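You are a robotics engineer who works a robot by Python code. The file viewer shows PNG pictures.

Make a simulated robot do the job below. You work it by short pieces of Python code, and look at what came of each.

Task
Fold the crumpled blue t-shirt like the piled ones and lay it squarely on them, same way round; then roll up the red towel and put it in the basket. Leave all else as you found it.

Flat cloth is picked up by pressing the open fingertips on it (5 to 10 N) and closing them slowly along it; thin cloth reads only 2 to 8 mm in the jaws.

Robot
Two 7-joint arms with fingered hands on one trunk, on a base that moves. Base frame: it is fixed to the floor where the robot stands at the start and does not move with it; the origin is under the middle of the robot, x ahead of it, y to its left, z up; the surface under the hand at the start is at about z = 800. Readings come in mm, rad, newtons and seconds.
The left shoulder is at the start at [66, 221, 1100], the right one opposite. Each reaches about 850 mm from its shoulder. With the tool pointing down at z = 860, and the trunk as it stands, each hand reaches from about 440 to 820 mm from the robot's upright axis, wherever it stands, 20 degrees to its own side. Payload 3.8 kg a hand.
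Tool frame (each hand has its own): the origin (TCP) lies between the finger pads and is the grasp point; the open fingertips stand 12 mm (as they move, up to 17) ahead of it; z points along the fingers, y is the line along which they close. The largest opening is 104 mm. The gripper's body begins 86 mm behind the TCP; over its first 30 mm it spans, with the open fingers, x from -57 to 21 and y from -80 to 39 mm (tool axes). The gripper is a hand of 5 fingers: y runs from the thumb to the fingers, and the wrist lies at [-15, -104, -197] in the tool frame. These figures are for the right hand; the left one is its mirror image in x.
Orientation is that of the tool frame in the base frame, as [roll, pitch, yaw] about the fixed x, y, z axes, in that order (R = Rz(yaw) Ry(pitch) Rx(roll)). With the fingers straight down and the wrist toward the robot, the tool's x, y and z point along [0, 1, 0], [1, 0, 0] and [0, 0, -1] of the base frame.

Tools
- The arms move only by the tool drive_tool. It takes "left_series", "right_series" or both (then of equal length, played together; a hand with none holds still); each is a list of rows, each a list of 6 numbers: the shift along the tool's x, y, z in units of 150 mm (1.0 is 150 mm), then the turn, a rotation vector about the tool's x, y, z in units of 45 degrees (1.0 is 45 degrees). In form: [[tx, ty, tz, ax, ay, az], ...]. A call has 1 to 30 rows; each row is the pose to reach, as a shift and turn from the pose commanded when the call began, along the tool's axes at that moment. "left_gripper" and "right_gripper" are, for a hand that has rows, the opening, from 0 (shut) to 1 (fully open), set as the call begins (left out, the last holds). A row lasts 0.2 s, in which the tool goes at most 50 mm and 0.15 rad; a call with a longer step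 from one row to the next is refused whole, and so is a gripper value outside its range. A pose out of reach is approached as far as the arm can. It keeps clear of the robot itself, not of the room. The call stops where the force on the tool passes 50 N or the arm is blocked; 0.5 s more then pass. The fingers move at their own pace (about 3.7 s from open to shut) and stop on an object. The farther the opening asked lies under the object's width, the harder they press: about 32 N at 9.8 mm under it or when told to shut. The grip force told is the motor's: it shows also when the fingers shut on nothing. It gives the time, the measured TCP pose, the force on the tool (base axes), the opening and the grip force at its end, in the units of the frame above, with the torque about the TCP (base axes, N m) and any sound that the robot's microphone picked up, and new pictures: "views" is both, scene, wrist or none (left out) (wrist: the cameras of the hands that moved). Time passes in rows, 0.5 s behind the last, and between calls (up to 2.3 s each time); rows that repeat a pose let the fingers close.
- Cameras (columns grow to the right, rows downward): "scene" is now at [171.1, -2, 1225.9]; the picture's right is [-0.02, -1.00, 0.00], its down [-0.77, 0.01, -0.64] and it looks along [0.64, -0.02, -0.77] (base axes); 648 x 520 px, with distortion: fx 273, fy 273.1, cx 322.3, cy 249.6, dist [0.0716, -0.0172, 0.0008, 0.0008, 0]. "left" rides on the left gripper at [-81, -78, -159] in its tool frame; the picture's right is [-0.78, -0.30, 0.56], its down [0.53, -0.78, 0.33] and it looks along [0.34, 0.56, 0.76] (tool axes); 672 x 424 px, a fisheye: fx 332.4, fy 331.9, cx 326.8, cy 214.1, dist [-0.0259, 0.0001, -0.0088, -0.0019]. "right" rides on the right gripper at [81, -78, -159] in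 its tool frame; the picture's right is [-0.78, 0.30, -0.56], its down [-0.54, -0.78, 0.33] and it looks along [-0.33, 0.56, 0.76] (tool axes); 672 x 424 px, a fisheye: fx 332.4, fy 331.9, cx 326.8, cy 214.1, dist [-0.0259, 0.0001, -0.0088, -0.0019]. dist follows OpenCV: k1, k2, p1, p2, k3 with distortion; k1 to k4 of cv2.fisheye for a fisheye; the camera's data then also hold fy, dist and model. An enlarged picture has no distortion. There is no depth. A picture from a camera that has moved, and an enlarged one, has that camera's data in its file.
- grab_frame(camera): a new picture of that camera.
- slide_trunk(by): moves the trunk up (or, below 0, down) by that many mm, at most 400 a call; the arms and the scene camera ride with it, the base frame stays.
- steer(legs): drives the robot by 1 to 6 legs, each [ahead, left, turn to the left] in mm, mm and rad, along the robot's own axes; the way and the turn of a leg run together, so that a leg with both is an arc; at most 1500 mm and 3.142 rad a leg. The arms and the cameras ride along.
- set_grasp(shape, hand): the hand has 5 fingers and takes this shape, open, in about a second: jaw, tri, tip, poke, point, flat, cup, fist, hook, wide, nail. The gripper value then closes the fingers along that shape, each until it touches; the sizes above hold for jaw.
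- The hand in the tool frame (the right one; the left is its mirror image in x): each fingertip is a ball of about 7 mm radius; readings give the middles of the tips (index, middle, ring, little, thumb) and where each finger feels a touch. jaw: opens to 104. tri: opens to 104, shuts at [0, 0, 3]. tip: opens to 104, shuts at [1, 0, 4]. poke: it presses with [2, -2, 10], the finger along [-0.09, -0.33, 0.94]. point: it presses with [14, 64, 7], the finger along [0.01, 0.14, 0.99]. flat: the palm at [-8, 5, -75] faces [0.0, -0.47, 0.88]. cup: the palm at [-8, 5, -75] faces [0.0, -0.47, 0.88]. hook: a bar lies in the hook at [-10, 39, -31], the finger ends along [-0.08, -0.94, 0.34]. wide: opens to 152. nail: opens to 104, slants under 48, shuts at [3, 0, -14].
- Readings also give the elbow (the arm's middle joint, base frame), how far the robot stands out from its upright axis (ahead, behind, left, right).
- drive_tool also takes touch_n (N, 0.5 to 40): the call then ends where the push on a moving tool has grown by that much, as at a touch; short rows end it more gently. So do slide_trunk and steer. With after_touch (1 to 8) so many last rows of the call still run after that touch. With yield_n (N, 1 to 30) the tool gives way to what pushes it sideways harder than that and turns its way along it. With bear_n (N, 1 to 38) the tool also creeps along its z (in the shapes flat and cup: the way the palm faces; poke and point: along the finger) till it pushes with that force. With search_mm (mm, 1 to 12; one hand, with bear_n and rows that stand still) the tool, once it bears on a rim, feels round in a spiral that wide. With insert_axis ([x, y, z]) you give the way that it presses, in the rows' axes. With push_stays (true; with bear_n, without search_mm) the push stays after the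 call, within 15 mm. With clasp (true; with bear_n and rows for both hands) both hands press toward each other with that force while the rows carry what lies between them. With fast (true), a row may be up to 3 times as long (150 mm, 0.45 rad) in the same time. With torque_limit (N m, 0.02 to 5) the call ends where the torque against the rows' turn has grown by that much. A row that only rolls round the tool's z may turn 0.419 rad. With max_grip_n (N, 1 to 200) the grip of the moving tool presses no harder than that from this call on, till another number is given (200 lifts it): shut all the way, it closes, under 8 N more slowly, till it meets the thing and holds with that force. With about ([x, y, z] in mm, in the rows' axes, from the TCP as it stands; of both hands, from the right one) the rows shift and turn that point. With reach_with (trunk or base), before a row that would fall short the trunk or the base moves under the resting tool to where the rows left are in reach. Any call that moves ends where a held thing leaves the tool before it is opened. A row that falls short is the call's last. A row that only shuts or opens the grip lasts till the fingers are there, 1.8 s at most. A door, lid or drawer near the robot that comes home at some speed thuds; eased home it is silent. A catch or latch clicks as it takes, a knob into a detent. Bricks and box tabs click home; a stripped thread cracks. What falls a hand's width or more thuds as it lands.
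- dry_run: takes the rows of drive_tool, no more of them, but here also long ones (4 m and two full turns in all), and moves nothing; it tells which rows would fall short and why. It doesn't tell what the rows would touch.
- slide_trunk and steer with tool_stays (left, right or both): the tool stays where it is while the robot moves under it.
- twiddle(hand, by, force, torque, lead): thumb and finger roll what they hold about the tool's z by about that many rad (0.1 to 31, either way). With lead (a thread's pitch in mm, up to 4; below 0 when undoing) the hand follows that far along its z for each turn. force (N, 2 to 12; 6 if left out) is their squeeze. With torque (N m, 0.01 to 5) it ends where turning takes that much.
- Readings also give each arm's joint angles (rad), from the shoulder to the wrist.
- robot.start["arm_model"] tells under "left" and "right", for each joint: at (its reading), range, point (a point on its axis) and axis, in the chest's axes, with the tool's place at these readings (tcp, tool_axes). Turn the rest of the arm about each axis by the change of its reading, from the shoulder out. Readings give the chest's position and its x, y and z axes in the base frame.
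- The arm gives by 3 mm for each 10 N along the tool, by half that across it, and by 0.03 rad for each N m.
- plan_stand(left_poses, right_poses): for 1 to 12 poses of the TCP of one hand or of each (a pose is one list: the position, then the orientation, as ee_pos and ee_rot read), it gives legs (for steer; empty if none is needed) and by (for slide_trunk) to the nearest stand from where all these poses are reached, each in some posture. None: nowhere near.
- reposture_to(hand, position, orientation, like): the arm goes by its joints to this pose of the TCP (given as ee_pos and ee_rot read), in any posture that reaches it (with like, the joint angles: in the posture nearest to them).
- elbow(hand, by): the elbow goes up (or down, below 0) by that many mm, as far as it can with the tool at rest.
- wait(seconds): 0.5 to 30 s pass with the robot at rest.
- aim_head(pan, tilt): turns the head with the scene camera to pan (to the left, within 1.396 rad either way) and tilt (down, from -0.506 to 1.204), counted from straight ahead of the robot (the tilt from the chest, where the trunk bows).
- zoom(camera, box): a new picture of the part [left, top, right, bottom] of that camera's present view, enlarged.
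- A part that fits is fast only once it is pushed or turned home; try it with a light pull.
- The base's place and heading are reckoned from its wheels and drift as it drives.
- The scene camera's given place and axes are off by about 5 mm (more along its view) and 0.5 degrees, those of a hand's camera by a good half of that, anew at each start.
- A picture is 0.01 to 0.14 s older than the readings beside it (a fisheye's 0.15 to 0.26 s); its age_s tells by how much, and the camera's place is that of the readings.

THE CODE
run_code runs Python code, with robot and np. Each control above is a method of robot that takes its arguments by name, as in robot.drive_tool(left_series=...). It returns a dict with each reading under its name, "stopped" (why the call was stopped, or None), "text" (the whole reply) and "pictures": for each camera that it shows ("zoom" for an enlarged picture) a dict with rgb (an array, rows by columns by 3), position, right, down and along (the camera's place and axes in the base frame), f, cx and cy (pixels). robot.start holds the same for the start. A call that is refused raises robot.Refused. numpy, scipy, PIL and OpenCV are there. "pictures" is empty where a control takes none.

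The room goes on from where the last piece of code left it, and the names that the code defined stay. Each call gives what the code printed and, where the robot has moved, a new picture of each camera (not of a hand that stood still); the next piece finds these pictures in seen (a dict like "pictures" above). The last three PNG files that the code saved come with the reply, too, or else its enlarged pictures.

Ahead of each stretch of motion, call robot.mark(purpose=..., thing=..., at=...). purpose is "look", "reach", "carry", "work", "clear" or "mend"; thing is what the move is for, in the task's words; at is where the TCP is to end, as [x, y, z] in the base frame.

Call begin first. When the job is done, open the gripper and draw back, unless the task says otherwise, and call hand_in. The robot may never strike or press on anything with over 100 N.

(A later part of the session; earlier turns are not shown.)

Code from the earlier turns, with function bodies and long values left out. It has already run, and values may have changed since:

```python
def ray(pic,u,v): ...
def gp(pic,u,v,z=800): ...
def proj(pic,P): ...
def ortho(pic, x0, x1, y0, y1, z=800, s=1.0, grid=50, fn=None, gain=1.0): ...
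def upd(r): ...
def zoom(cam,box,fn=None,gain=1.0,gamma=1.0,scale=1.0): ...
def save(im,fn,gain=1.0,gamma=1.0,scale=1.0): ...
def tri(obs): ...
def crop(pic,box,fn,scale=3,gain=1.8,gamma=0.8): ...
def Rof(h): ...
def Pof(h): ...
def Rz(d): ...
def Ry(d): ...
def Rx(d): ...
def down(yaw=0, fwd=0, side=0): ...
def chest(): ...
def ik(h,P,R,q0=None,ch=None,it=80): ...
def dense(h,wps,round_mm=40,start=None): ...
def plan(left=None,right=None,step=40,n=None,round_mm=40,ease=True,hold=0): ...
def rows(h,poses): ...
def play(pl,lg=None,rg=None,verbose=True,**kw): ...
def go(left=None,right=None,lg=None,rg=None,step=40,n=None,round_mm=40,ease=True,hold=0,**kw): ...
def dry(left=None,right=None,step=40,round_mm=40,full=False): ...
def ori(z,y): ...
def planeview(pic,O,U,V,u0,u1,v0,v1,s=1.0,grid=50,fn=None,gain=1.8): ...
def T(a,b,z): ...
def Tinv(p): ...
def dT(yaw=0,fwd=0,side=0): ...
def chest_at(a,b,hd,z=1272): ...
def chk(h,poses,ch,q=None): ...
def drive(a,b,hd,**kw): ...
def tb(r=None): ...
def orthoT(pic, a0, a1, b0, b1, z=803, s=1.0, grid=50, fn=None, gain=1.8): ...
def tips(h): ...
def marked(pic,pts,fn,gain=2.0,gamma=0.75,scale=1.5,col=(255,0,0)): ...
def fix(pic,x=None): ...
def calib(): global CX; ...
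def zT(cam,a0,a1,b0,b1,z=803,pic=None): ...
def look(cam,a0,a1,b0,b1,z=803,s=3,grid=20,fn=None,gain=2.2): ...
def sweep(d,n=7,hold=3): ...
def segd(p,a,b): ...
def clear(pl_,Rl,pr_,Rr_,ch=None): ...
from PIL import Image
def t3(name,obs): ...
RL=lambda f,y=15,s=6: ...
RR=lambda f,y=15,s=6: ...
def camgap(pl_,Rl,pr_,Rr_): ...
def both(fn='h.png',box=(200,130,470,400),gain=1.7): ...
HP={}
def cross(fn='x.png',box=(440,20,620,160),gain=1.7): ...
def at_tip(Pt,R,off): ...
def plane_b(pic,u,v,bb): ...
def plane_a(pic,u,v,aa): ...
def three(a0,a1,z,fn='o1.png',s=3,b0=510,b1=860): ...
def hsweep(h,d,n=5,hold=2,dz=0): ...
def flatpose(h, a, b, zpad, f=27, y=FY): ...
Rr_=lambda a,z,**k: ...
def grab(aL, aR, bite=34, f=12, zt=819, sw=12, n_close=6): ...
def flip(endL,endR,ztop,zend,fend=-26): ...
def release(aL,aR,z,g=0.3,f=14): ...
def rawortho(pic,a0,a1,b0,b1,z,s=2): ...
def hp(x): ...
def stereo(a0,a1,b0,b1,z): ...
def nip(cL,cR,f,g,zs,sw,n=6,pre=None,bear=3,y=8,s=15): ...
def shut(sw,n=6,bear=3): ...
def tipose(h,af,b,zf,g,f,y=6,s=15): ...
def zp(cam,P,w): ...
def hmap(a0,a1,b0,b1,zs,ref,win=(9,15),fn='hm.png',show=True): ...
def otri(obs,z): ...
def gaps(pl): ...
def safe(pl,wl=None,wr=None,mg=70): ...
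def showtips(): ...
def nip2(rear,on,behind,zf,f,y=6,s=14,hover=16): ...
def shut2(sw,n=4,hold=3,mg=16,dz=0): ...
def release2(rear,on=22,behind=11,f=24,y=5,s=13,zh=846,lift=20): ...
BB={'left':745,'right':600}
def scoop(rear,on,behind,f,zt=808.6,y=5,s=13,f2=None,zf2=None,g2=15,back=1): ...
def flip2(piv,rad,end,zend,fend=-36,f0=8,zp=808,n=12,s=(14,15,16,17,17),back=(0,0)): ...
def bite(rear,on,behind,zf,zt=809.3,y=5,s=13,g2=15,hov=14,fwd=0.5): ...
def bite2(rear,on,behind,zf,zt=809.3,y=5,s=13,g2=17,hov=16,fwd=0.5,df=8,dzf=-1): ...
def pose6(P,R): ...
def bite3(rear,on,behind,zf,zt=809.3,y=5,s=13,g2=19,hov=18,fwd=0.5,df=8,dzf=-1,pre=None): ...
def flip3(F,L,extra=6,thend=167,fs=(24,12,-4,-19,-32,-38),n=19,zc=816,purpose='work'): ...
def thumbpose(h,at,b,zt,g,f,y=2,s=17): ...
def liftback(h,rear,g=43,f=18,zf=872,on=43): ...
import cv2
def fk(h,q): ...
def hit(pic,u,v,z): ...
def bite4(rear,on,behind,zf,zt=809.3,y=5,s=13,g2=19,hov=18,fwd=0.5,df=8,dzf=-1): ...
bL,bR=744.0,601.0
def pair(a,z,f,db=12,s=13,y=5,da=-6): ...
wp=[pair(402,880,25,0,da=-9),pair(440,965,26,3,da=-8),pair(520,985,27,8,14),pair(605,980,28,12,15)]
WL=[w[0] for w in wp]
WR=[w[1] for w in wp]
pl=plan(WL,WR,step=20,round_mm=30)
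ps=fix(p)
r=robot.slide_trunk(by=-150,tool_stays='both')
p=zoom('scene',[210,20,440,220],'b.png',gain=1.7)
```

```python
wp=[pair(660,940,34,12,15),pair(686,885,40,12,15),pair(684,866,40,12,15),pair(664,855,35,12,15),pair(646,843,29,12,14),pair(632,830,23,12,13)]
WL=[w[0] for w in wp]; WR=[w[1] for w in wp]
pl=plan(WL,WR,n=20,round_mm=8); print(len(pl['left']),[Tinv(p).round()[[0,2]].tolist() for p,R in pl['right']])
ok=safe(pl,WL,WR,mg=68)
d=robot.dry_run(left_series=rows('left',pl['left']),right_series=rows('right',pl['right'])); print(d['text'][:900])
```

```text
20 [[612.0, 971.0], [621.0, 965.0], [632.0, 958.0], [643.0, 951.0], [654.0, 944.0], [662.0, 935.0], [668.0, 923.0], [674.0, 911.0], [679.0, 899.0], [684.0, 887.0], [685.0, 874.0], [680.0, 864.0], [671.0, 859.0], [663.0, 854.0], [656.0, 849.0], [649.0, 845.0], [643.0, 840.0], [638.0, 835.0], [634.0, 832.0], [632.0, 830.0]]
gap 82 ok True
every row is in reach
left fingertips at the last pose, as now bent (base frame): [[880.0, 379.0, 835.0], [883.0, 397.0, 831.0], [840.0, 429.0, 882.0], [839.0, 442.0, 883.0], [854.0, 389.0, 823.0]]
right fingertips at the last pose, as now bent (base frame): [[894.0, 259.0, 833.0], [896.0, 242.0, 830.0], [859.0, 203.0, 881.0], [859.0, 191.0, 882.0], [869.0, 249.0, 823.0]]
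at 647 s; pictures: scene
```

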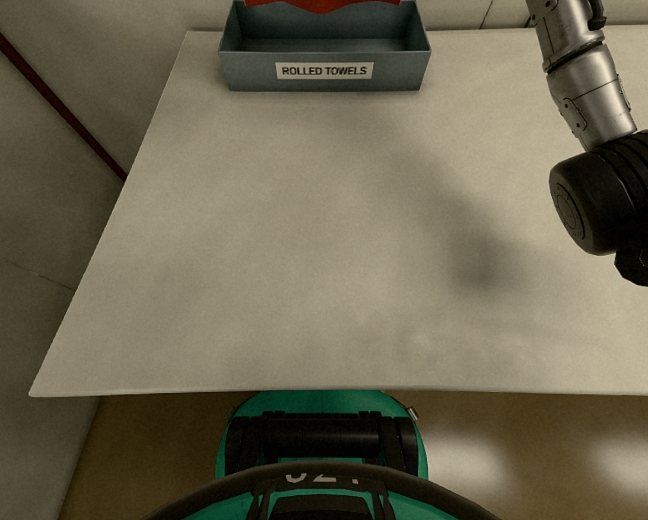

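```python
wp=[pair(658,940,34,12,15),pair(683,885,40,12,15),pair(682,866,40,12,15),pair(663,855,35,12,15),pair(646,843,29,12,14),pair(632,830,23,12,13)]
WL=[w[0] for w in wp]; WR=[w[1] for w in wp]
pl=plan(WL,WR,n=20,round_mm=8)
robot.mark(purpose='carry',thing='red towel',at=WR[-1][0].tolist())
r=play(pl,verbose=False); tb(r); showtips()
both('h.png',box=(150,10,640,424))
cross('x.png',box=(400,20,650,260))
```

```text
t 651.0 stop None | base T [-190.  679.] 0.3 chest z 1054.9
  left T [625.4 756.1 831. ] z [ 0.36 -0.26 -0.9 ] y [ 0.92 -0.08  0.39] F [0.5, 0.1, 2.5] w 17.1 gf 16.8 elb [172. 983. 992.] q [ 1.64  0.38 -1.45  0.97  0.87 -0.51  0.85]
  right T [631.2 612.9 832. ] z [ 0.36  0.26 -0.9 ] y [0.92 0.08 0.39] F [1.4, 0.7, 3.6] w 14.1 gf 15.7 elb [159. 435. 916.] q [ 1.3   0.14 -0.6   0.92  0.49 -0.73  0.35]
  left [array([638.8, 747.3, 835.4]), array([642.6, 762.6, 832.2]), array([614.1, 757.2, 823.5])]
  right [array([644.6, 624. , 835.2]), array([647. , 607.1, 833.2]), array([620.4, 614.6, 824.5])]
at 651 s; pictures: scene, right, left, h.png, x.png
```

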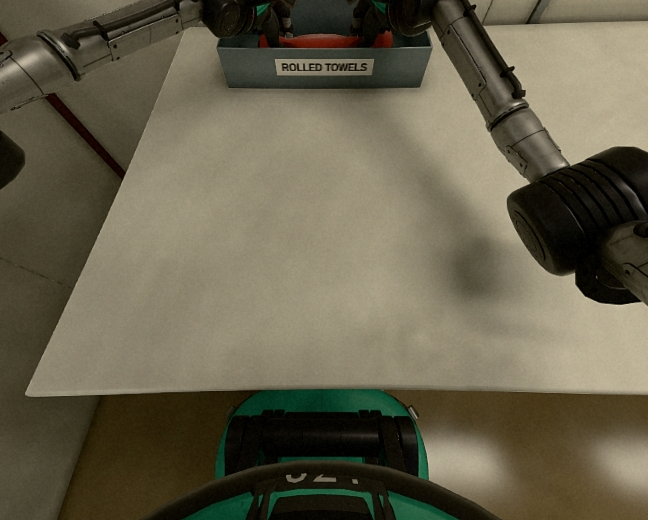

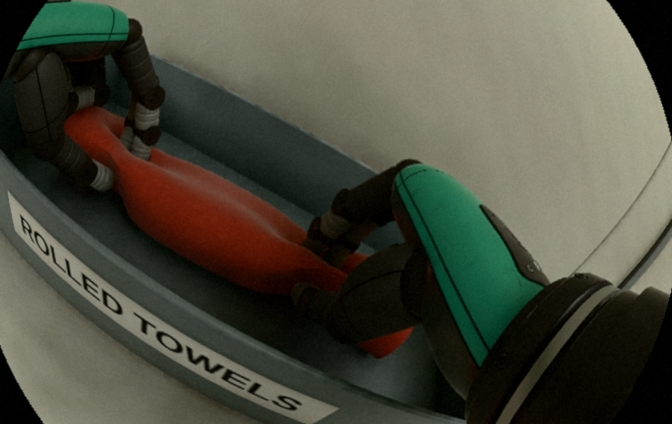

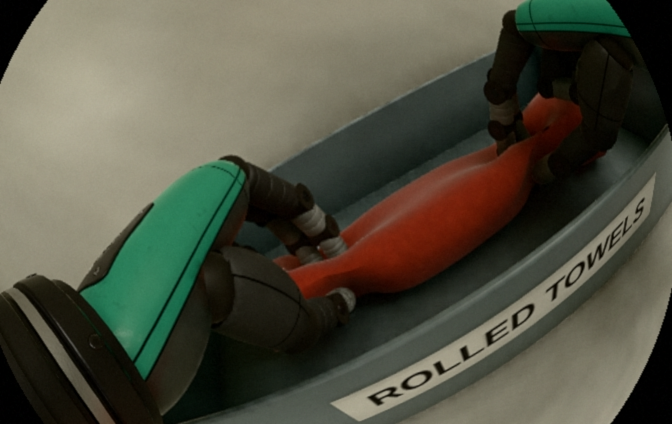

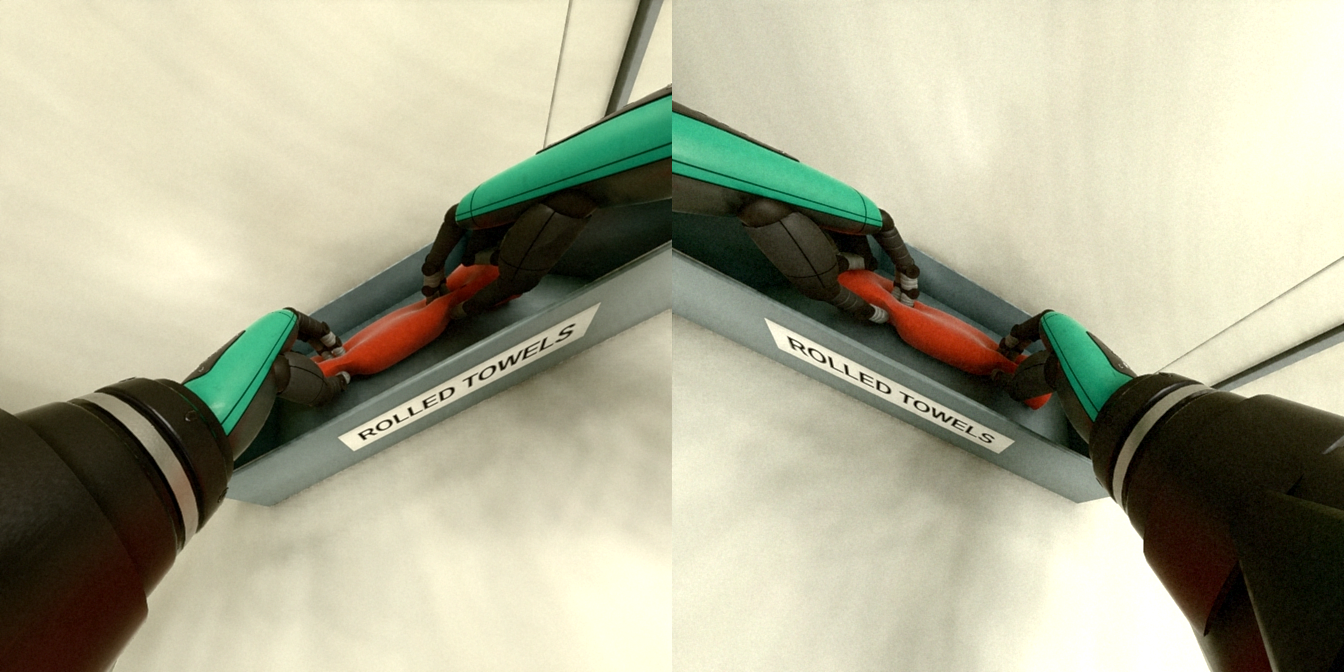

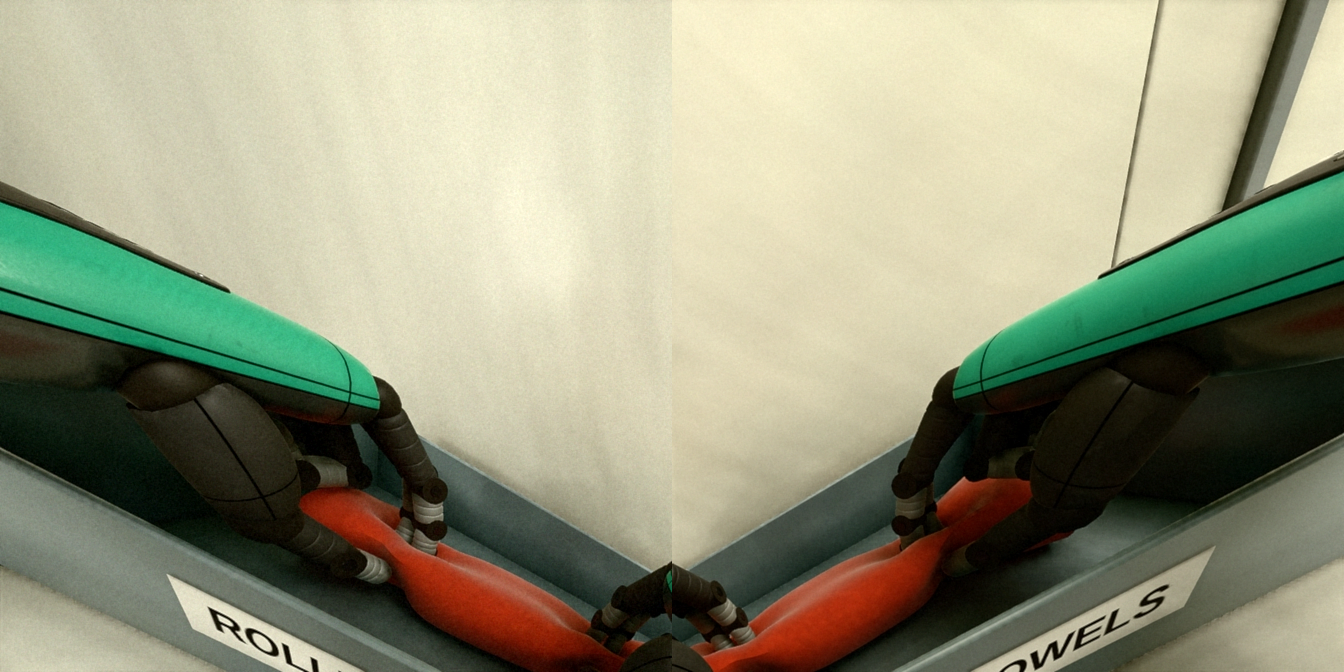

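```python
st=[pair(632-2*u,830+2*u,23-7*u,12,13) for u in np.linspace(1/7,1,7)]
lf=[pair(630,z,f,12,13) for z,f in ((835,16),(841,16),(849,15),(859,14),(871,13),(885,12),(900,11),(914,10),(924,10),(928,10))]
pl={'left':[w[0] for w in st+lf],'right':[w[1] for w in st+lf]}
d=robot.dry_run(left_series=rows('left',pl['left']),right_series=rows('right',pl['right'])); print(d['text'][:200],gaps(pl))
if d['text'].startswith('every'):
    robot.mark(purpose='clear',thing='red towel',at=pl['right'][-1][0].tolist())
    r=play(pl,lg=52/104,rg=52/104,verbose=False); tb(r); showtips()
os_=[]
for cam in('left','right'):
    p_,o=look(cam,530,750,480,880,z=820,s=3,grid=20,gain=2.0); os_.append(np.array(o))
Image.fromarray(np.vstack(os_)).save('o2.png')
```

```text
every row is in reach
left fingertips at the last pose, as now bent (base frame): [[879.0, 380.0, 928.0], [880.0, 397.0, 924.0], [851.0, 429.0, 984.0], [850.0, 442.0, 985.0], [850.0, 389.0, 922.0]]
ri [81, 81, 80, 80, 79, 79, 79, 79, 79, 78, 78, 77, 77, 76, 76, 76, 76]
t 654.8 stop None | base T [-190.  679.] 0.3 chest z 1055.6
  left T [624.3 756.  926.8] z [ 0.15 -0.24 -0.96] y [ 0.98 -0.09  0.18] F [0.1, 0.5, 0.3] w 52.8 gf 0.0 elb [ 186.  937. 1054.] q [ 1.85  0.22 -1.36  0.67  1.31 -0.86  0.44]
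  right T [631.2 614.1 925.2] z [ 0.15  0.24 -0.96] y [0.98 0.09 0.18] F [-0.2, 0.6, -0.5] w 51.7 gf 0.0 elb [ 188.  469. 1018.] q [ 1.66  0.02 -0.55  0.56  0.61 -1.03  0.25]
  left [array([656.1, 743.5, 930.5]), array([658.4, 760.4, 926.5]), array([591.2, 758.5, 917.2])]
  right [array([663.4, 626.7, 929.3]), array([665.3, 609.6, 925.3]), array([597.8, 612.5, 915.5])]
at 655 s; pictures: scene, right, left, o2.png
```

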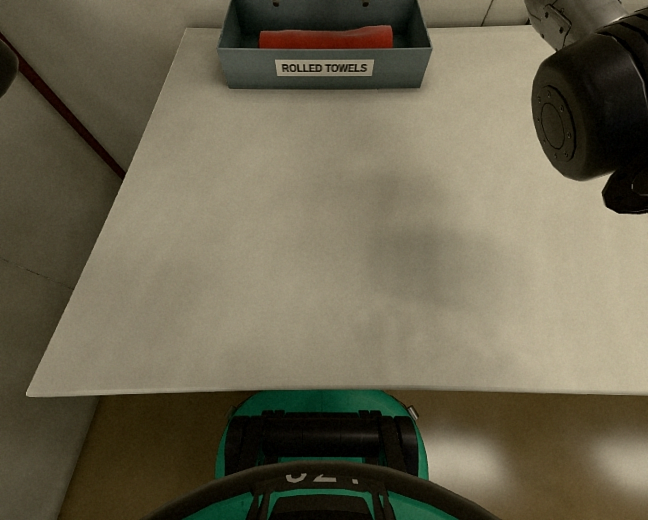

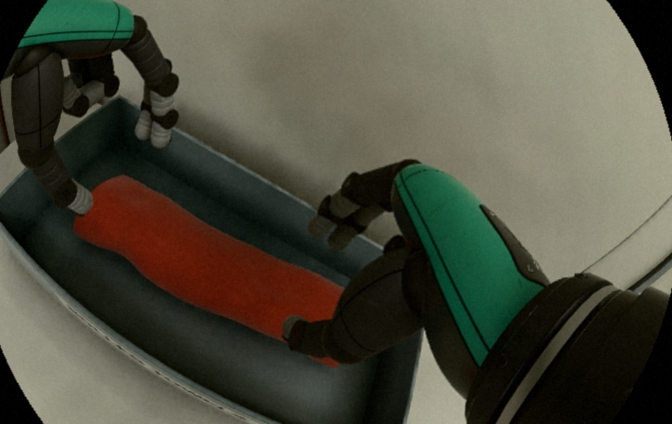

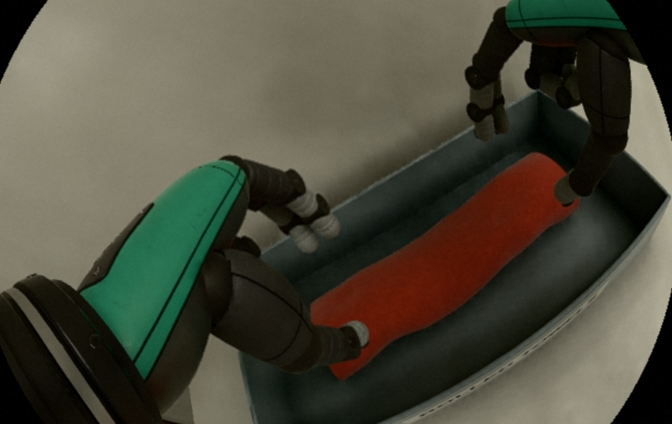

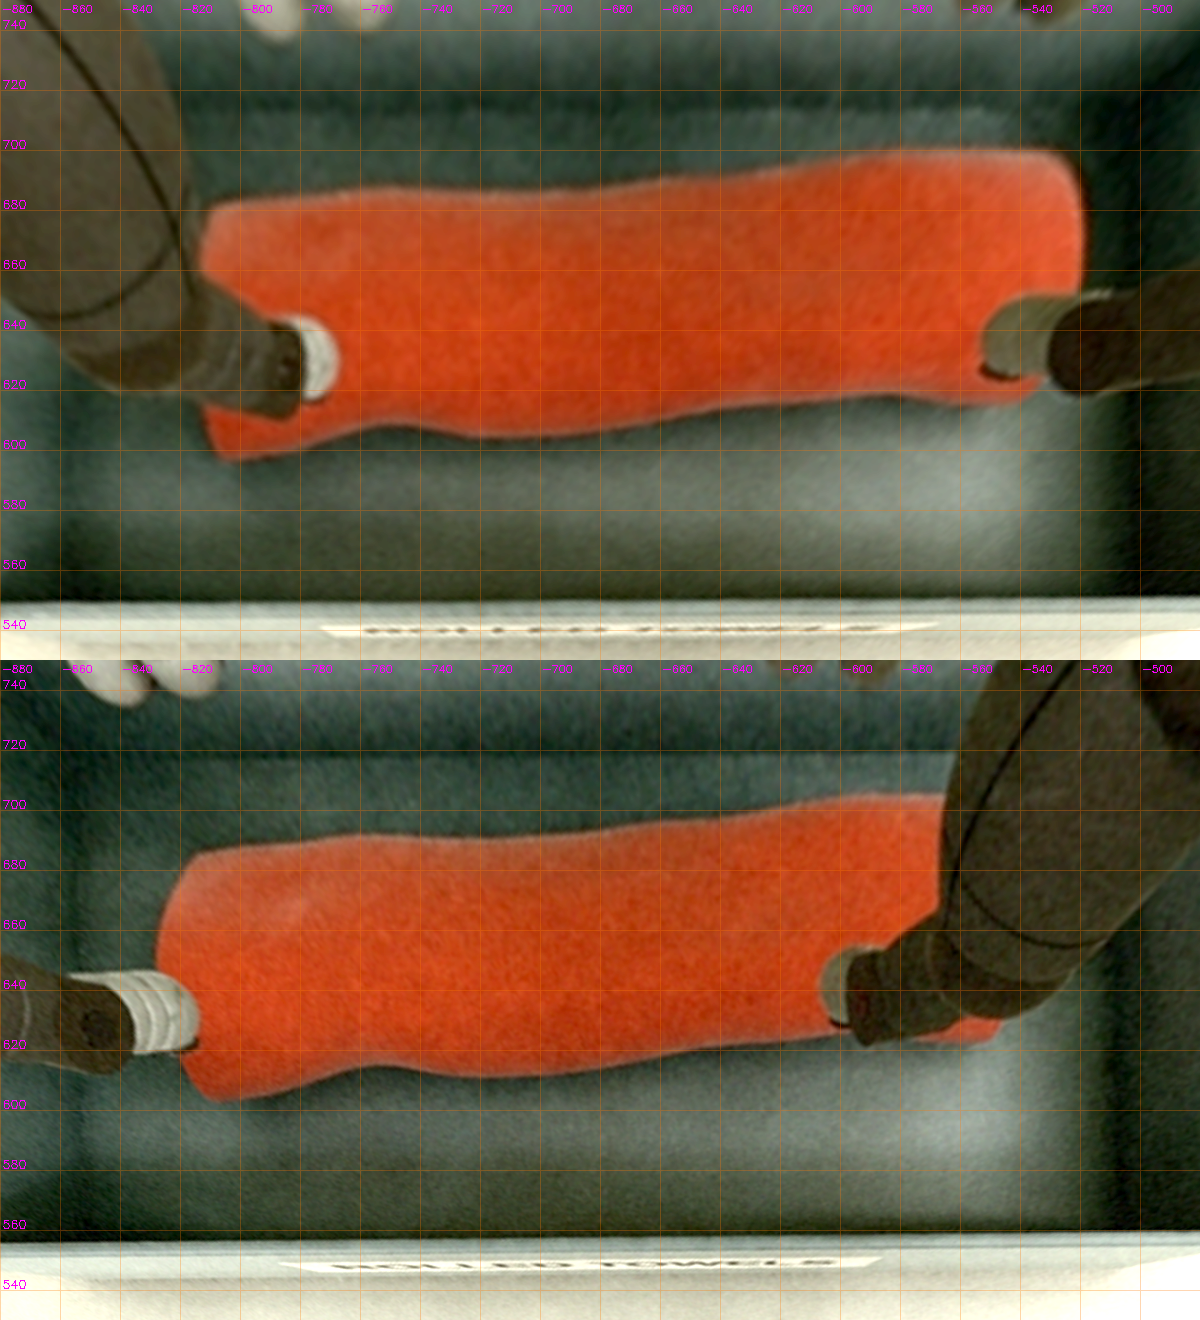

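```python
ps=fix(zoom('scene',[235,0,415,90],'b.png',gain=1.8))
pl_=zoom('left',[280,110,620,424]); pr_=zoom('right',[34,110,374,424])
def redmask(im):
    im=im.astype(float); return (im[...,0]>1.7*im[...,1]+5)&(im[...,0]>35)
import matplotlib
```

```text
Traceback (most recent call last):
  File "code232", line 5, in <module>
    import matplotlib
ModuleNotFoundError: No module named 'matplotlib'
at 655 s; pictures: b.png
```

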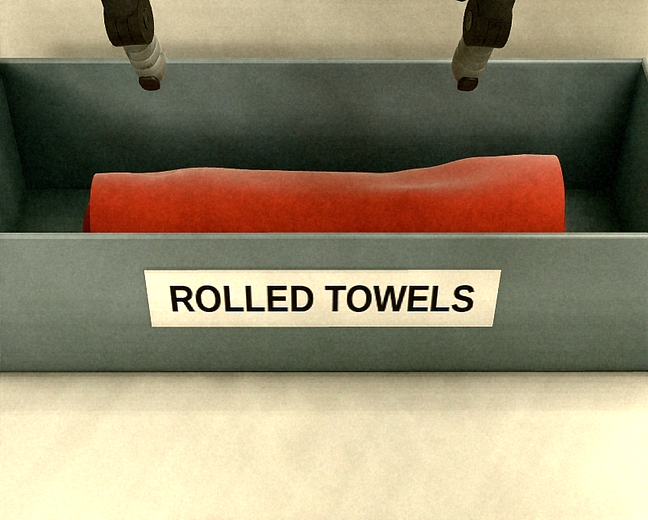

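```python
def redmask(im):
    im=im.astype(float); return (im[...,0]>1.7*im[...,1]+5)&(im[...,0]>35)
A=np.arange(560,735,1.); Zs=np.arange(800,875,1.)
outs=[]
for b_ in (620,680,740):
    G=np.array([T(a,b_,z) for z in Zs[::-1] for a in A]); img=np.zeros((len(Zs),len(A),3),np.uint8)
    for k,(pc,sh) in enumerate(((ps,0),(pl_,-5),(pr_,0))):
        uv=proj(pc,G+(T(sh,0,0)-T(0,0,0))); m=redmask(pc['rgb']); u=np.clip(uv[:,0].round().astype(int),0,m.shape[1]-1); v=np.clip(uv[:,1].round().astype(int),0,m.shape[0]-1)
        img[...,k]=m[v,u].reshape(len(Zs),len(A))*200
    im=cv2.resize(img,None,fx=5,fy=5,interpolation=cv2.INTER_NEAREST)
    for a in range(560,735,20): cv2.line(im,((a-560)*5,0),((a-560)*5,im.shape[0]),(90,90,90),1); cv2.putText(im,str(a),((a-560)*5+2,12),0,.4,(255,255,0),1)
    for z in range(800,875,10): cv2.line(im,(0,(874-z)*5),(im.shape[1],(874-z)*5),(90,90,90),1); cv2.putText(im,str(z),(2,(874-z)*5-2),0,.4,(255,255,0),1)
    outs.append(im)
Image.fromarray(np.vstack(outs)).save('cs.png')
print([Tinv(pc['position']).round() for pc in (ps,pl_,pr_)])
```

```text
[array([   3.,  680., 1146.]), array([ 513.,  722., 1082.]), array([ 521.,  648., 1082.])]
at 655 s; pictures: cs.png
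```

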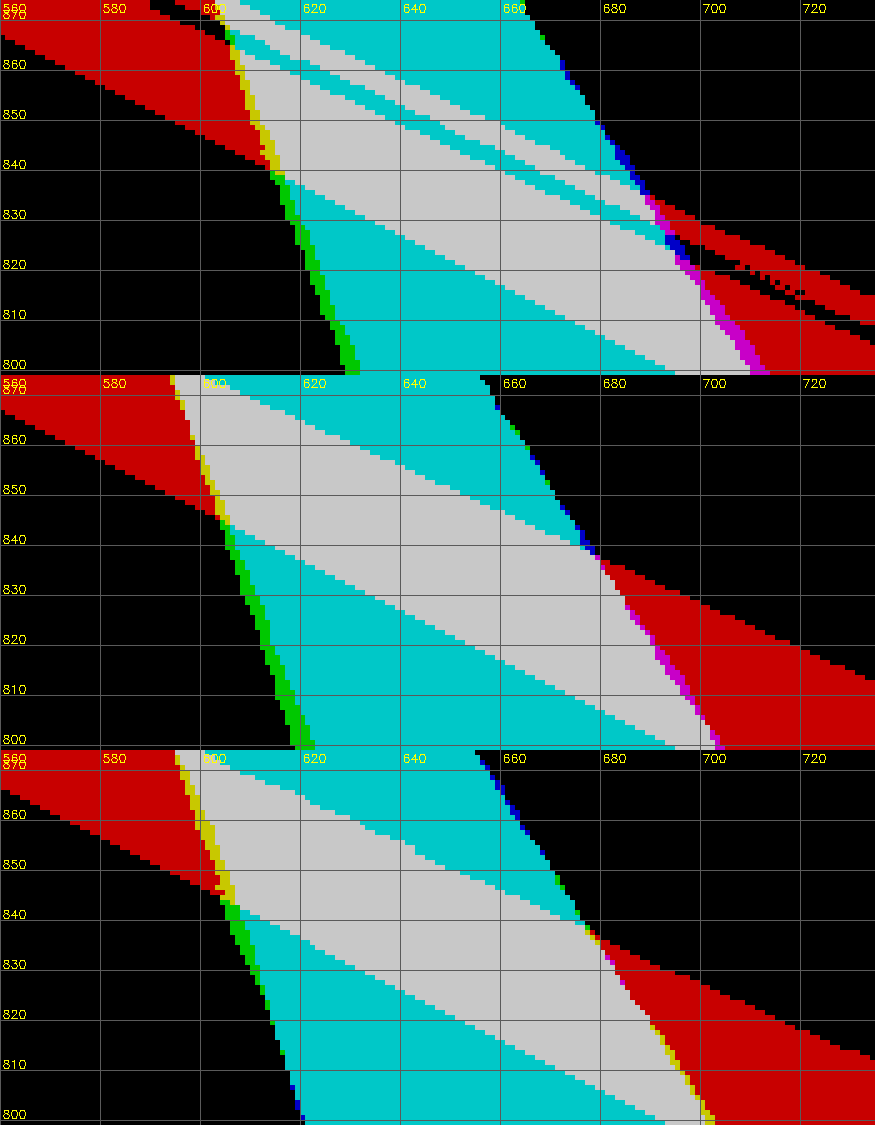

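```python
robot.mark(purpose='clear',thing='red towel',at=T(380,540,1020).tolist())
r=robot.slide_trunk(by=100); tb(r)
WL=[(T(380,820,1020),RL(15,5,13))]; WR=[(T(380,540,1020),RR(15,5,13))]
pl=plan(WL,WR,step=35)
if safe(pl,WL,WR,mg=68):
    r=play(pl,lg=1,rg=1,verbose=False); tb(r)
p=zoom('scene',[225,50,425,200],'b.png',gain=1.8)
```

```text
t 656.5 stop None | base T [-190.  679.] 0.3 chest z 1162.6
  left T [ 611.1  756.2 1085. ] z [ 0.22 -0.24 -0.95] y [ 0.97 -0.09  0.24] F [0.1, 0.1, 0.0] w 52.8 gf 0.0 elb [ 148.  878. 1189.] q [ 1.75  0.   -0.93  0.29  1.05 -0.88  0.17]
  right T [ 613.   613.4 1103.5] z [ 0.24  0.23 -0.94] y [0.96 0.08 0.26] F [0.1, 0.2, -0.6] w 51.7 gf 0.1 elb [ 145.  499. 1207.] q [ 1.78 -0.1  -0.37  0.18  0.52 -0.89  0.1 ]
gap 83 ok True
t 659.0 stop None | base T [-190.  679.] 0.3 chest z 1163.0
  left T [ 379.2  819.6 1022.1] z [ 0.24 -0.24 -0.94] y [ 0.96 -0.09  0.27] F [0.2, 0.6, 0.3] w 97.7 gf 0.1 elb [  26. 1127. 1081.] q [ 1.18  0.96 -0.92  2.03  0.84 -1.12  0.94]
  right T [ 379.2  539.9 1021.3] z [ 0.24  0.25 -0.94] y [0.96 0.08 0.26] F [-0.1, 0.6, -0.6] w 100.3 gf 0.0 elb [ 29. 318. 966.] q [ 0.75  0.54 -0.34  2.04  0.59 -1.43  0.58]
at 660 s; pictures: scene, right, left, b.png
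```

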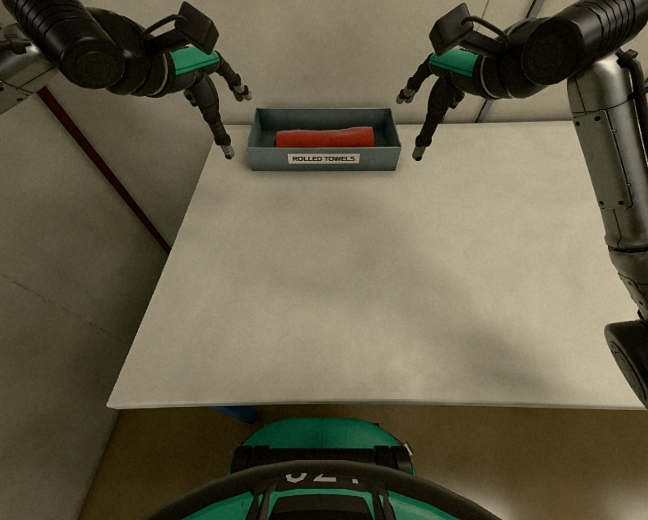

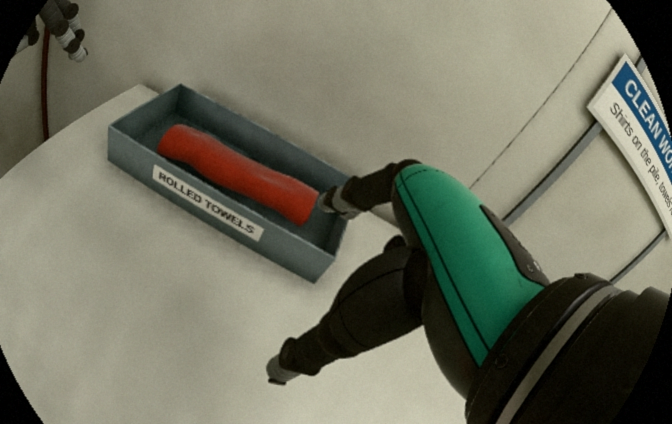

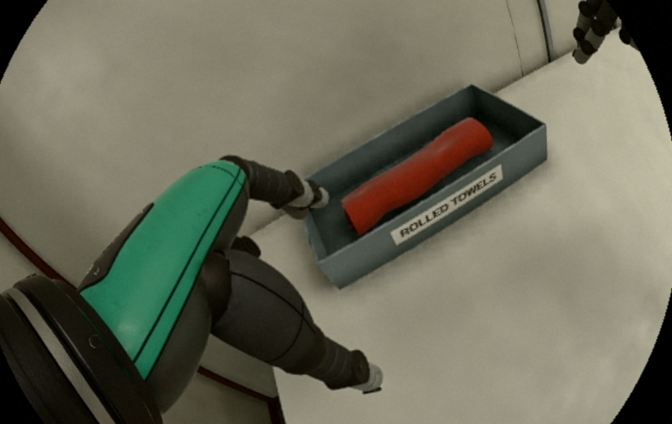

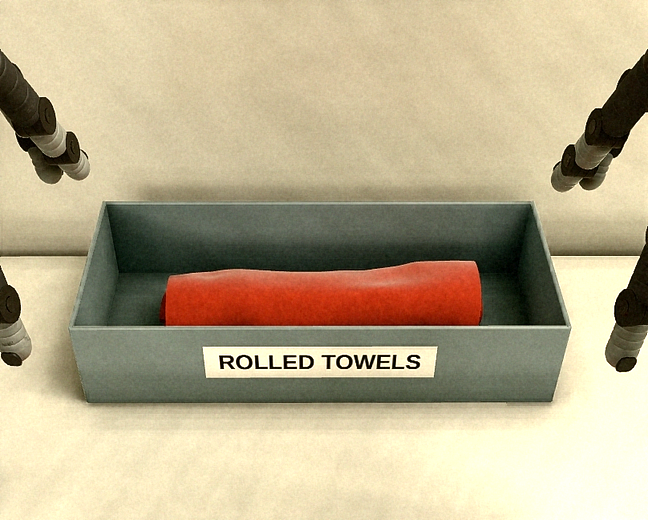

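```python
robot.mark(purpose='look',thing='blue t-shirt',at=Pof('right').tolist())
r=robot.aim_head(pan=-0.75,tilt=0.35); upd(r)
p_,o=look('scene',230,650,-950,-450,z=830,s=2,grid=50,gain=1.6); save(p_['rgb'],'pile.png',1.6,1.0,1.0); o.save('pile_o.png')
p=zoom('left',[320,80,540,270],'roll.png',gain=1.8)
```

```text
Traceback (most recent call last):
  File "code235", line 3, in <module>
    p_,o=look('scene',230,650,-950,-450,z=830,s=2,grid=50,gain=1.6); save(p_['rgb'],'pile.png',1.6,1.0,1.0); o.save('pile_o.png')
                                                                                                             ^^^^^^
AttributeError: 'numpy.ndarray' object has no attribute 'save'. Did you mean: 'ravel'?
at 664 s; pictures: scene, pile.png
```

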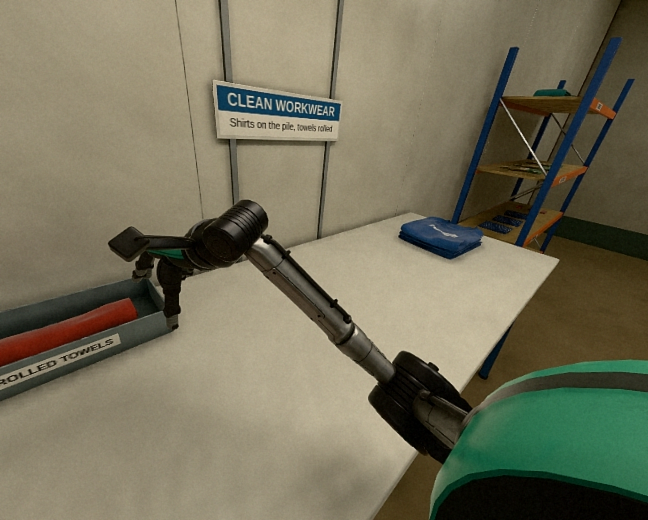

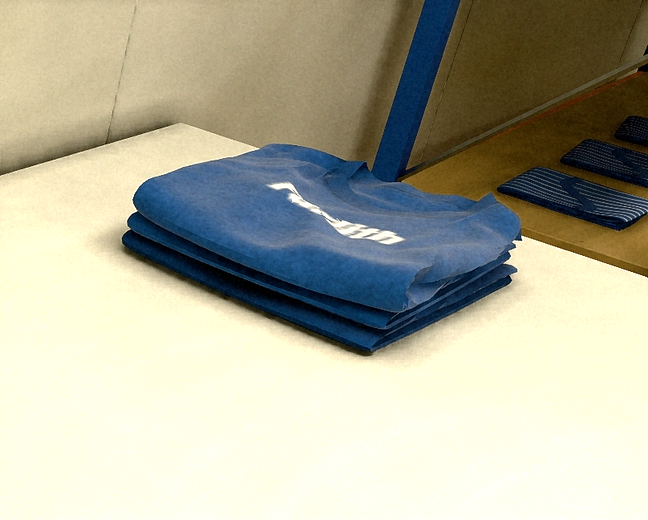

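```python
a=zoom('left',[320,80,540,270]); b=zoom('right',[120,80,350,270])
Image.fromarray(np.clip(np.hstack([a['rgb'],b['rgb']])*1.8,0,255).astype(np.uint8)).save('roll.png'); tb()
```

```text
t 662.1 stop None | base T [-190.  679.] 0.3 chest z 1163.0
  left T [ 379.3  819.6 1022.3] z [ 0.24 -0.24 -0.94] y [ 0.96 -0.09  0.26] F [0.3, 0.5, 0.1] w 97.7 gf 0.1 elb [  26. 1127. 1081.] q [ 1.18  0.96 -0.92  2.03  0.84 -1.12  0.94]
  right T [ 379.2  540.  1021.6] z [ 0.24  0.25 -0.94] y [0.96 0.08 0.26] F [-0.1, 0.7, -0.4] w 100.3 gf 0.0 elb [ 29. 318. 966.] q [ 0.75  0.54 -0.34  2.04  0.59 -1.43  0.58]
at 666 s; pictures: roll.png
```

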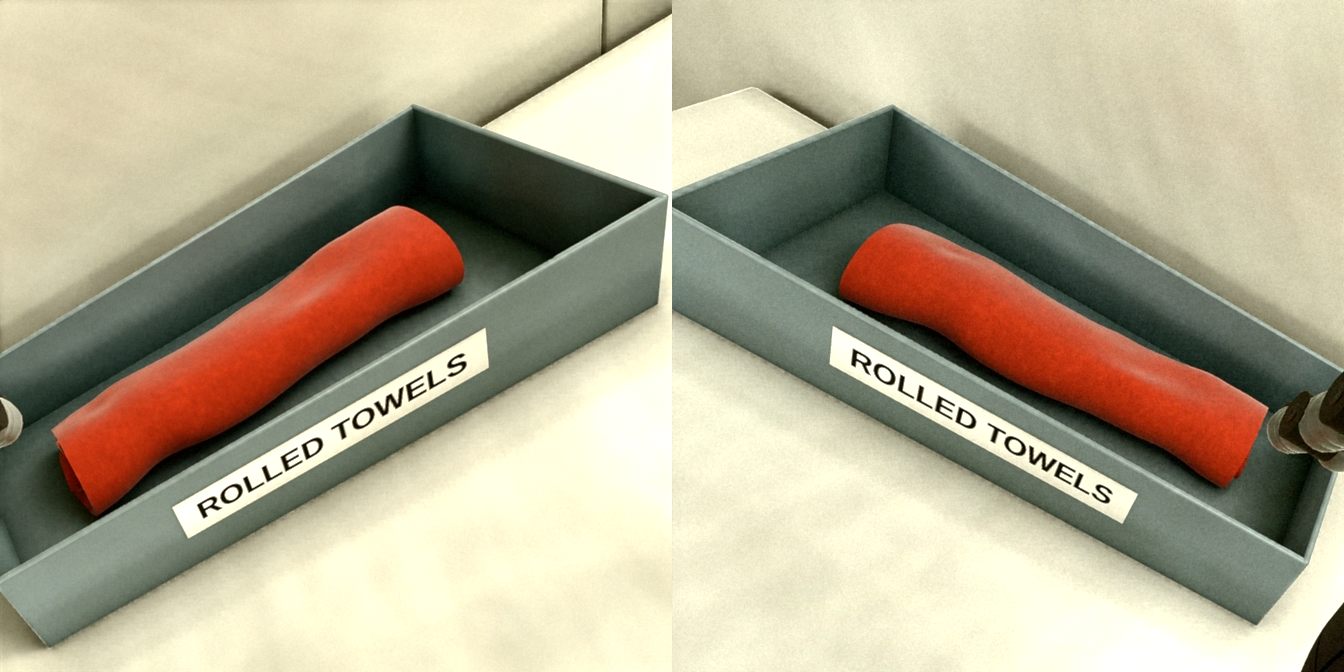

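Request:
hand_in()

```text
Handed in.
```

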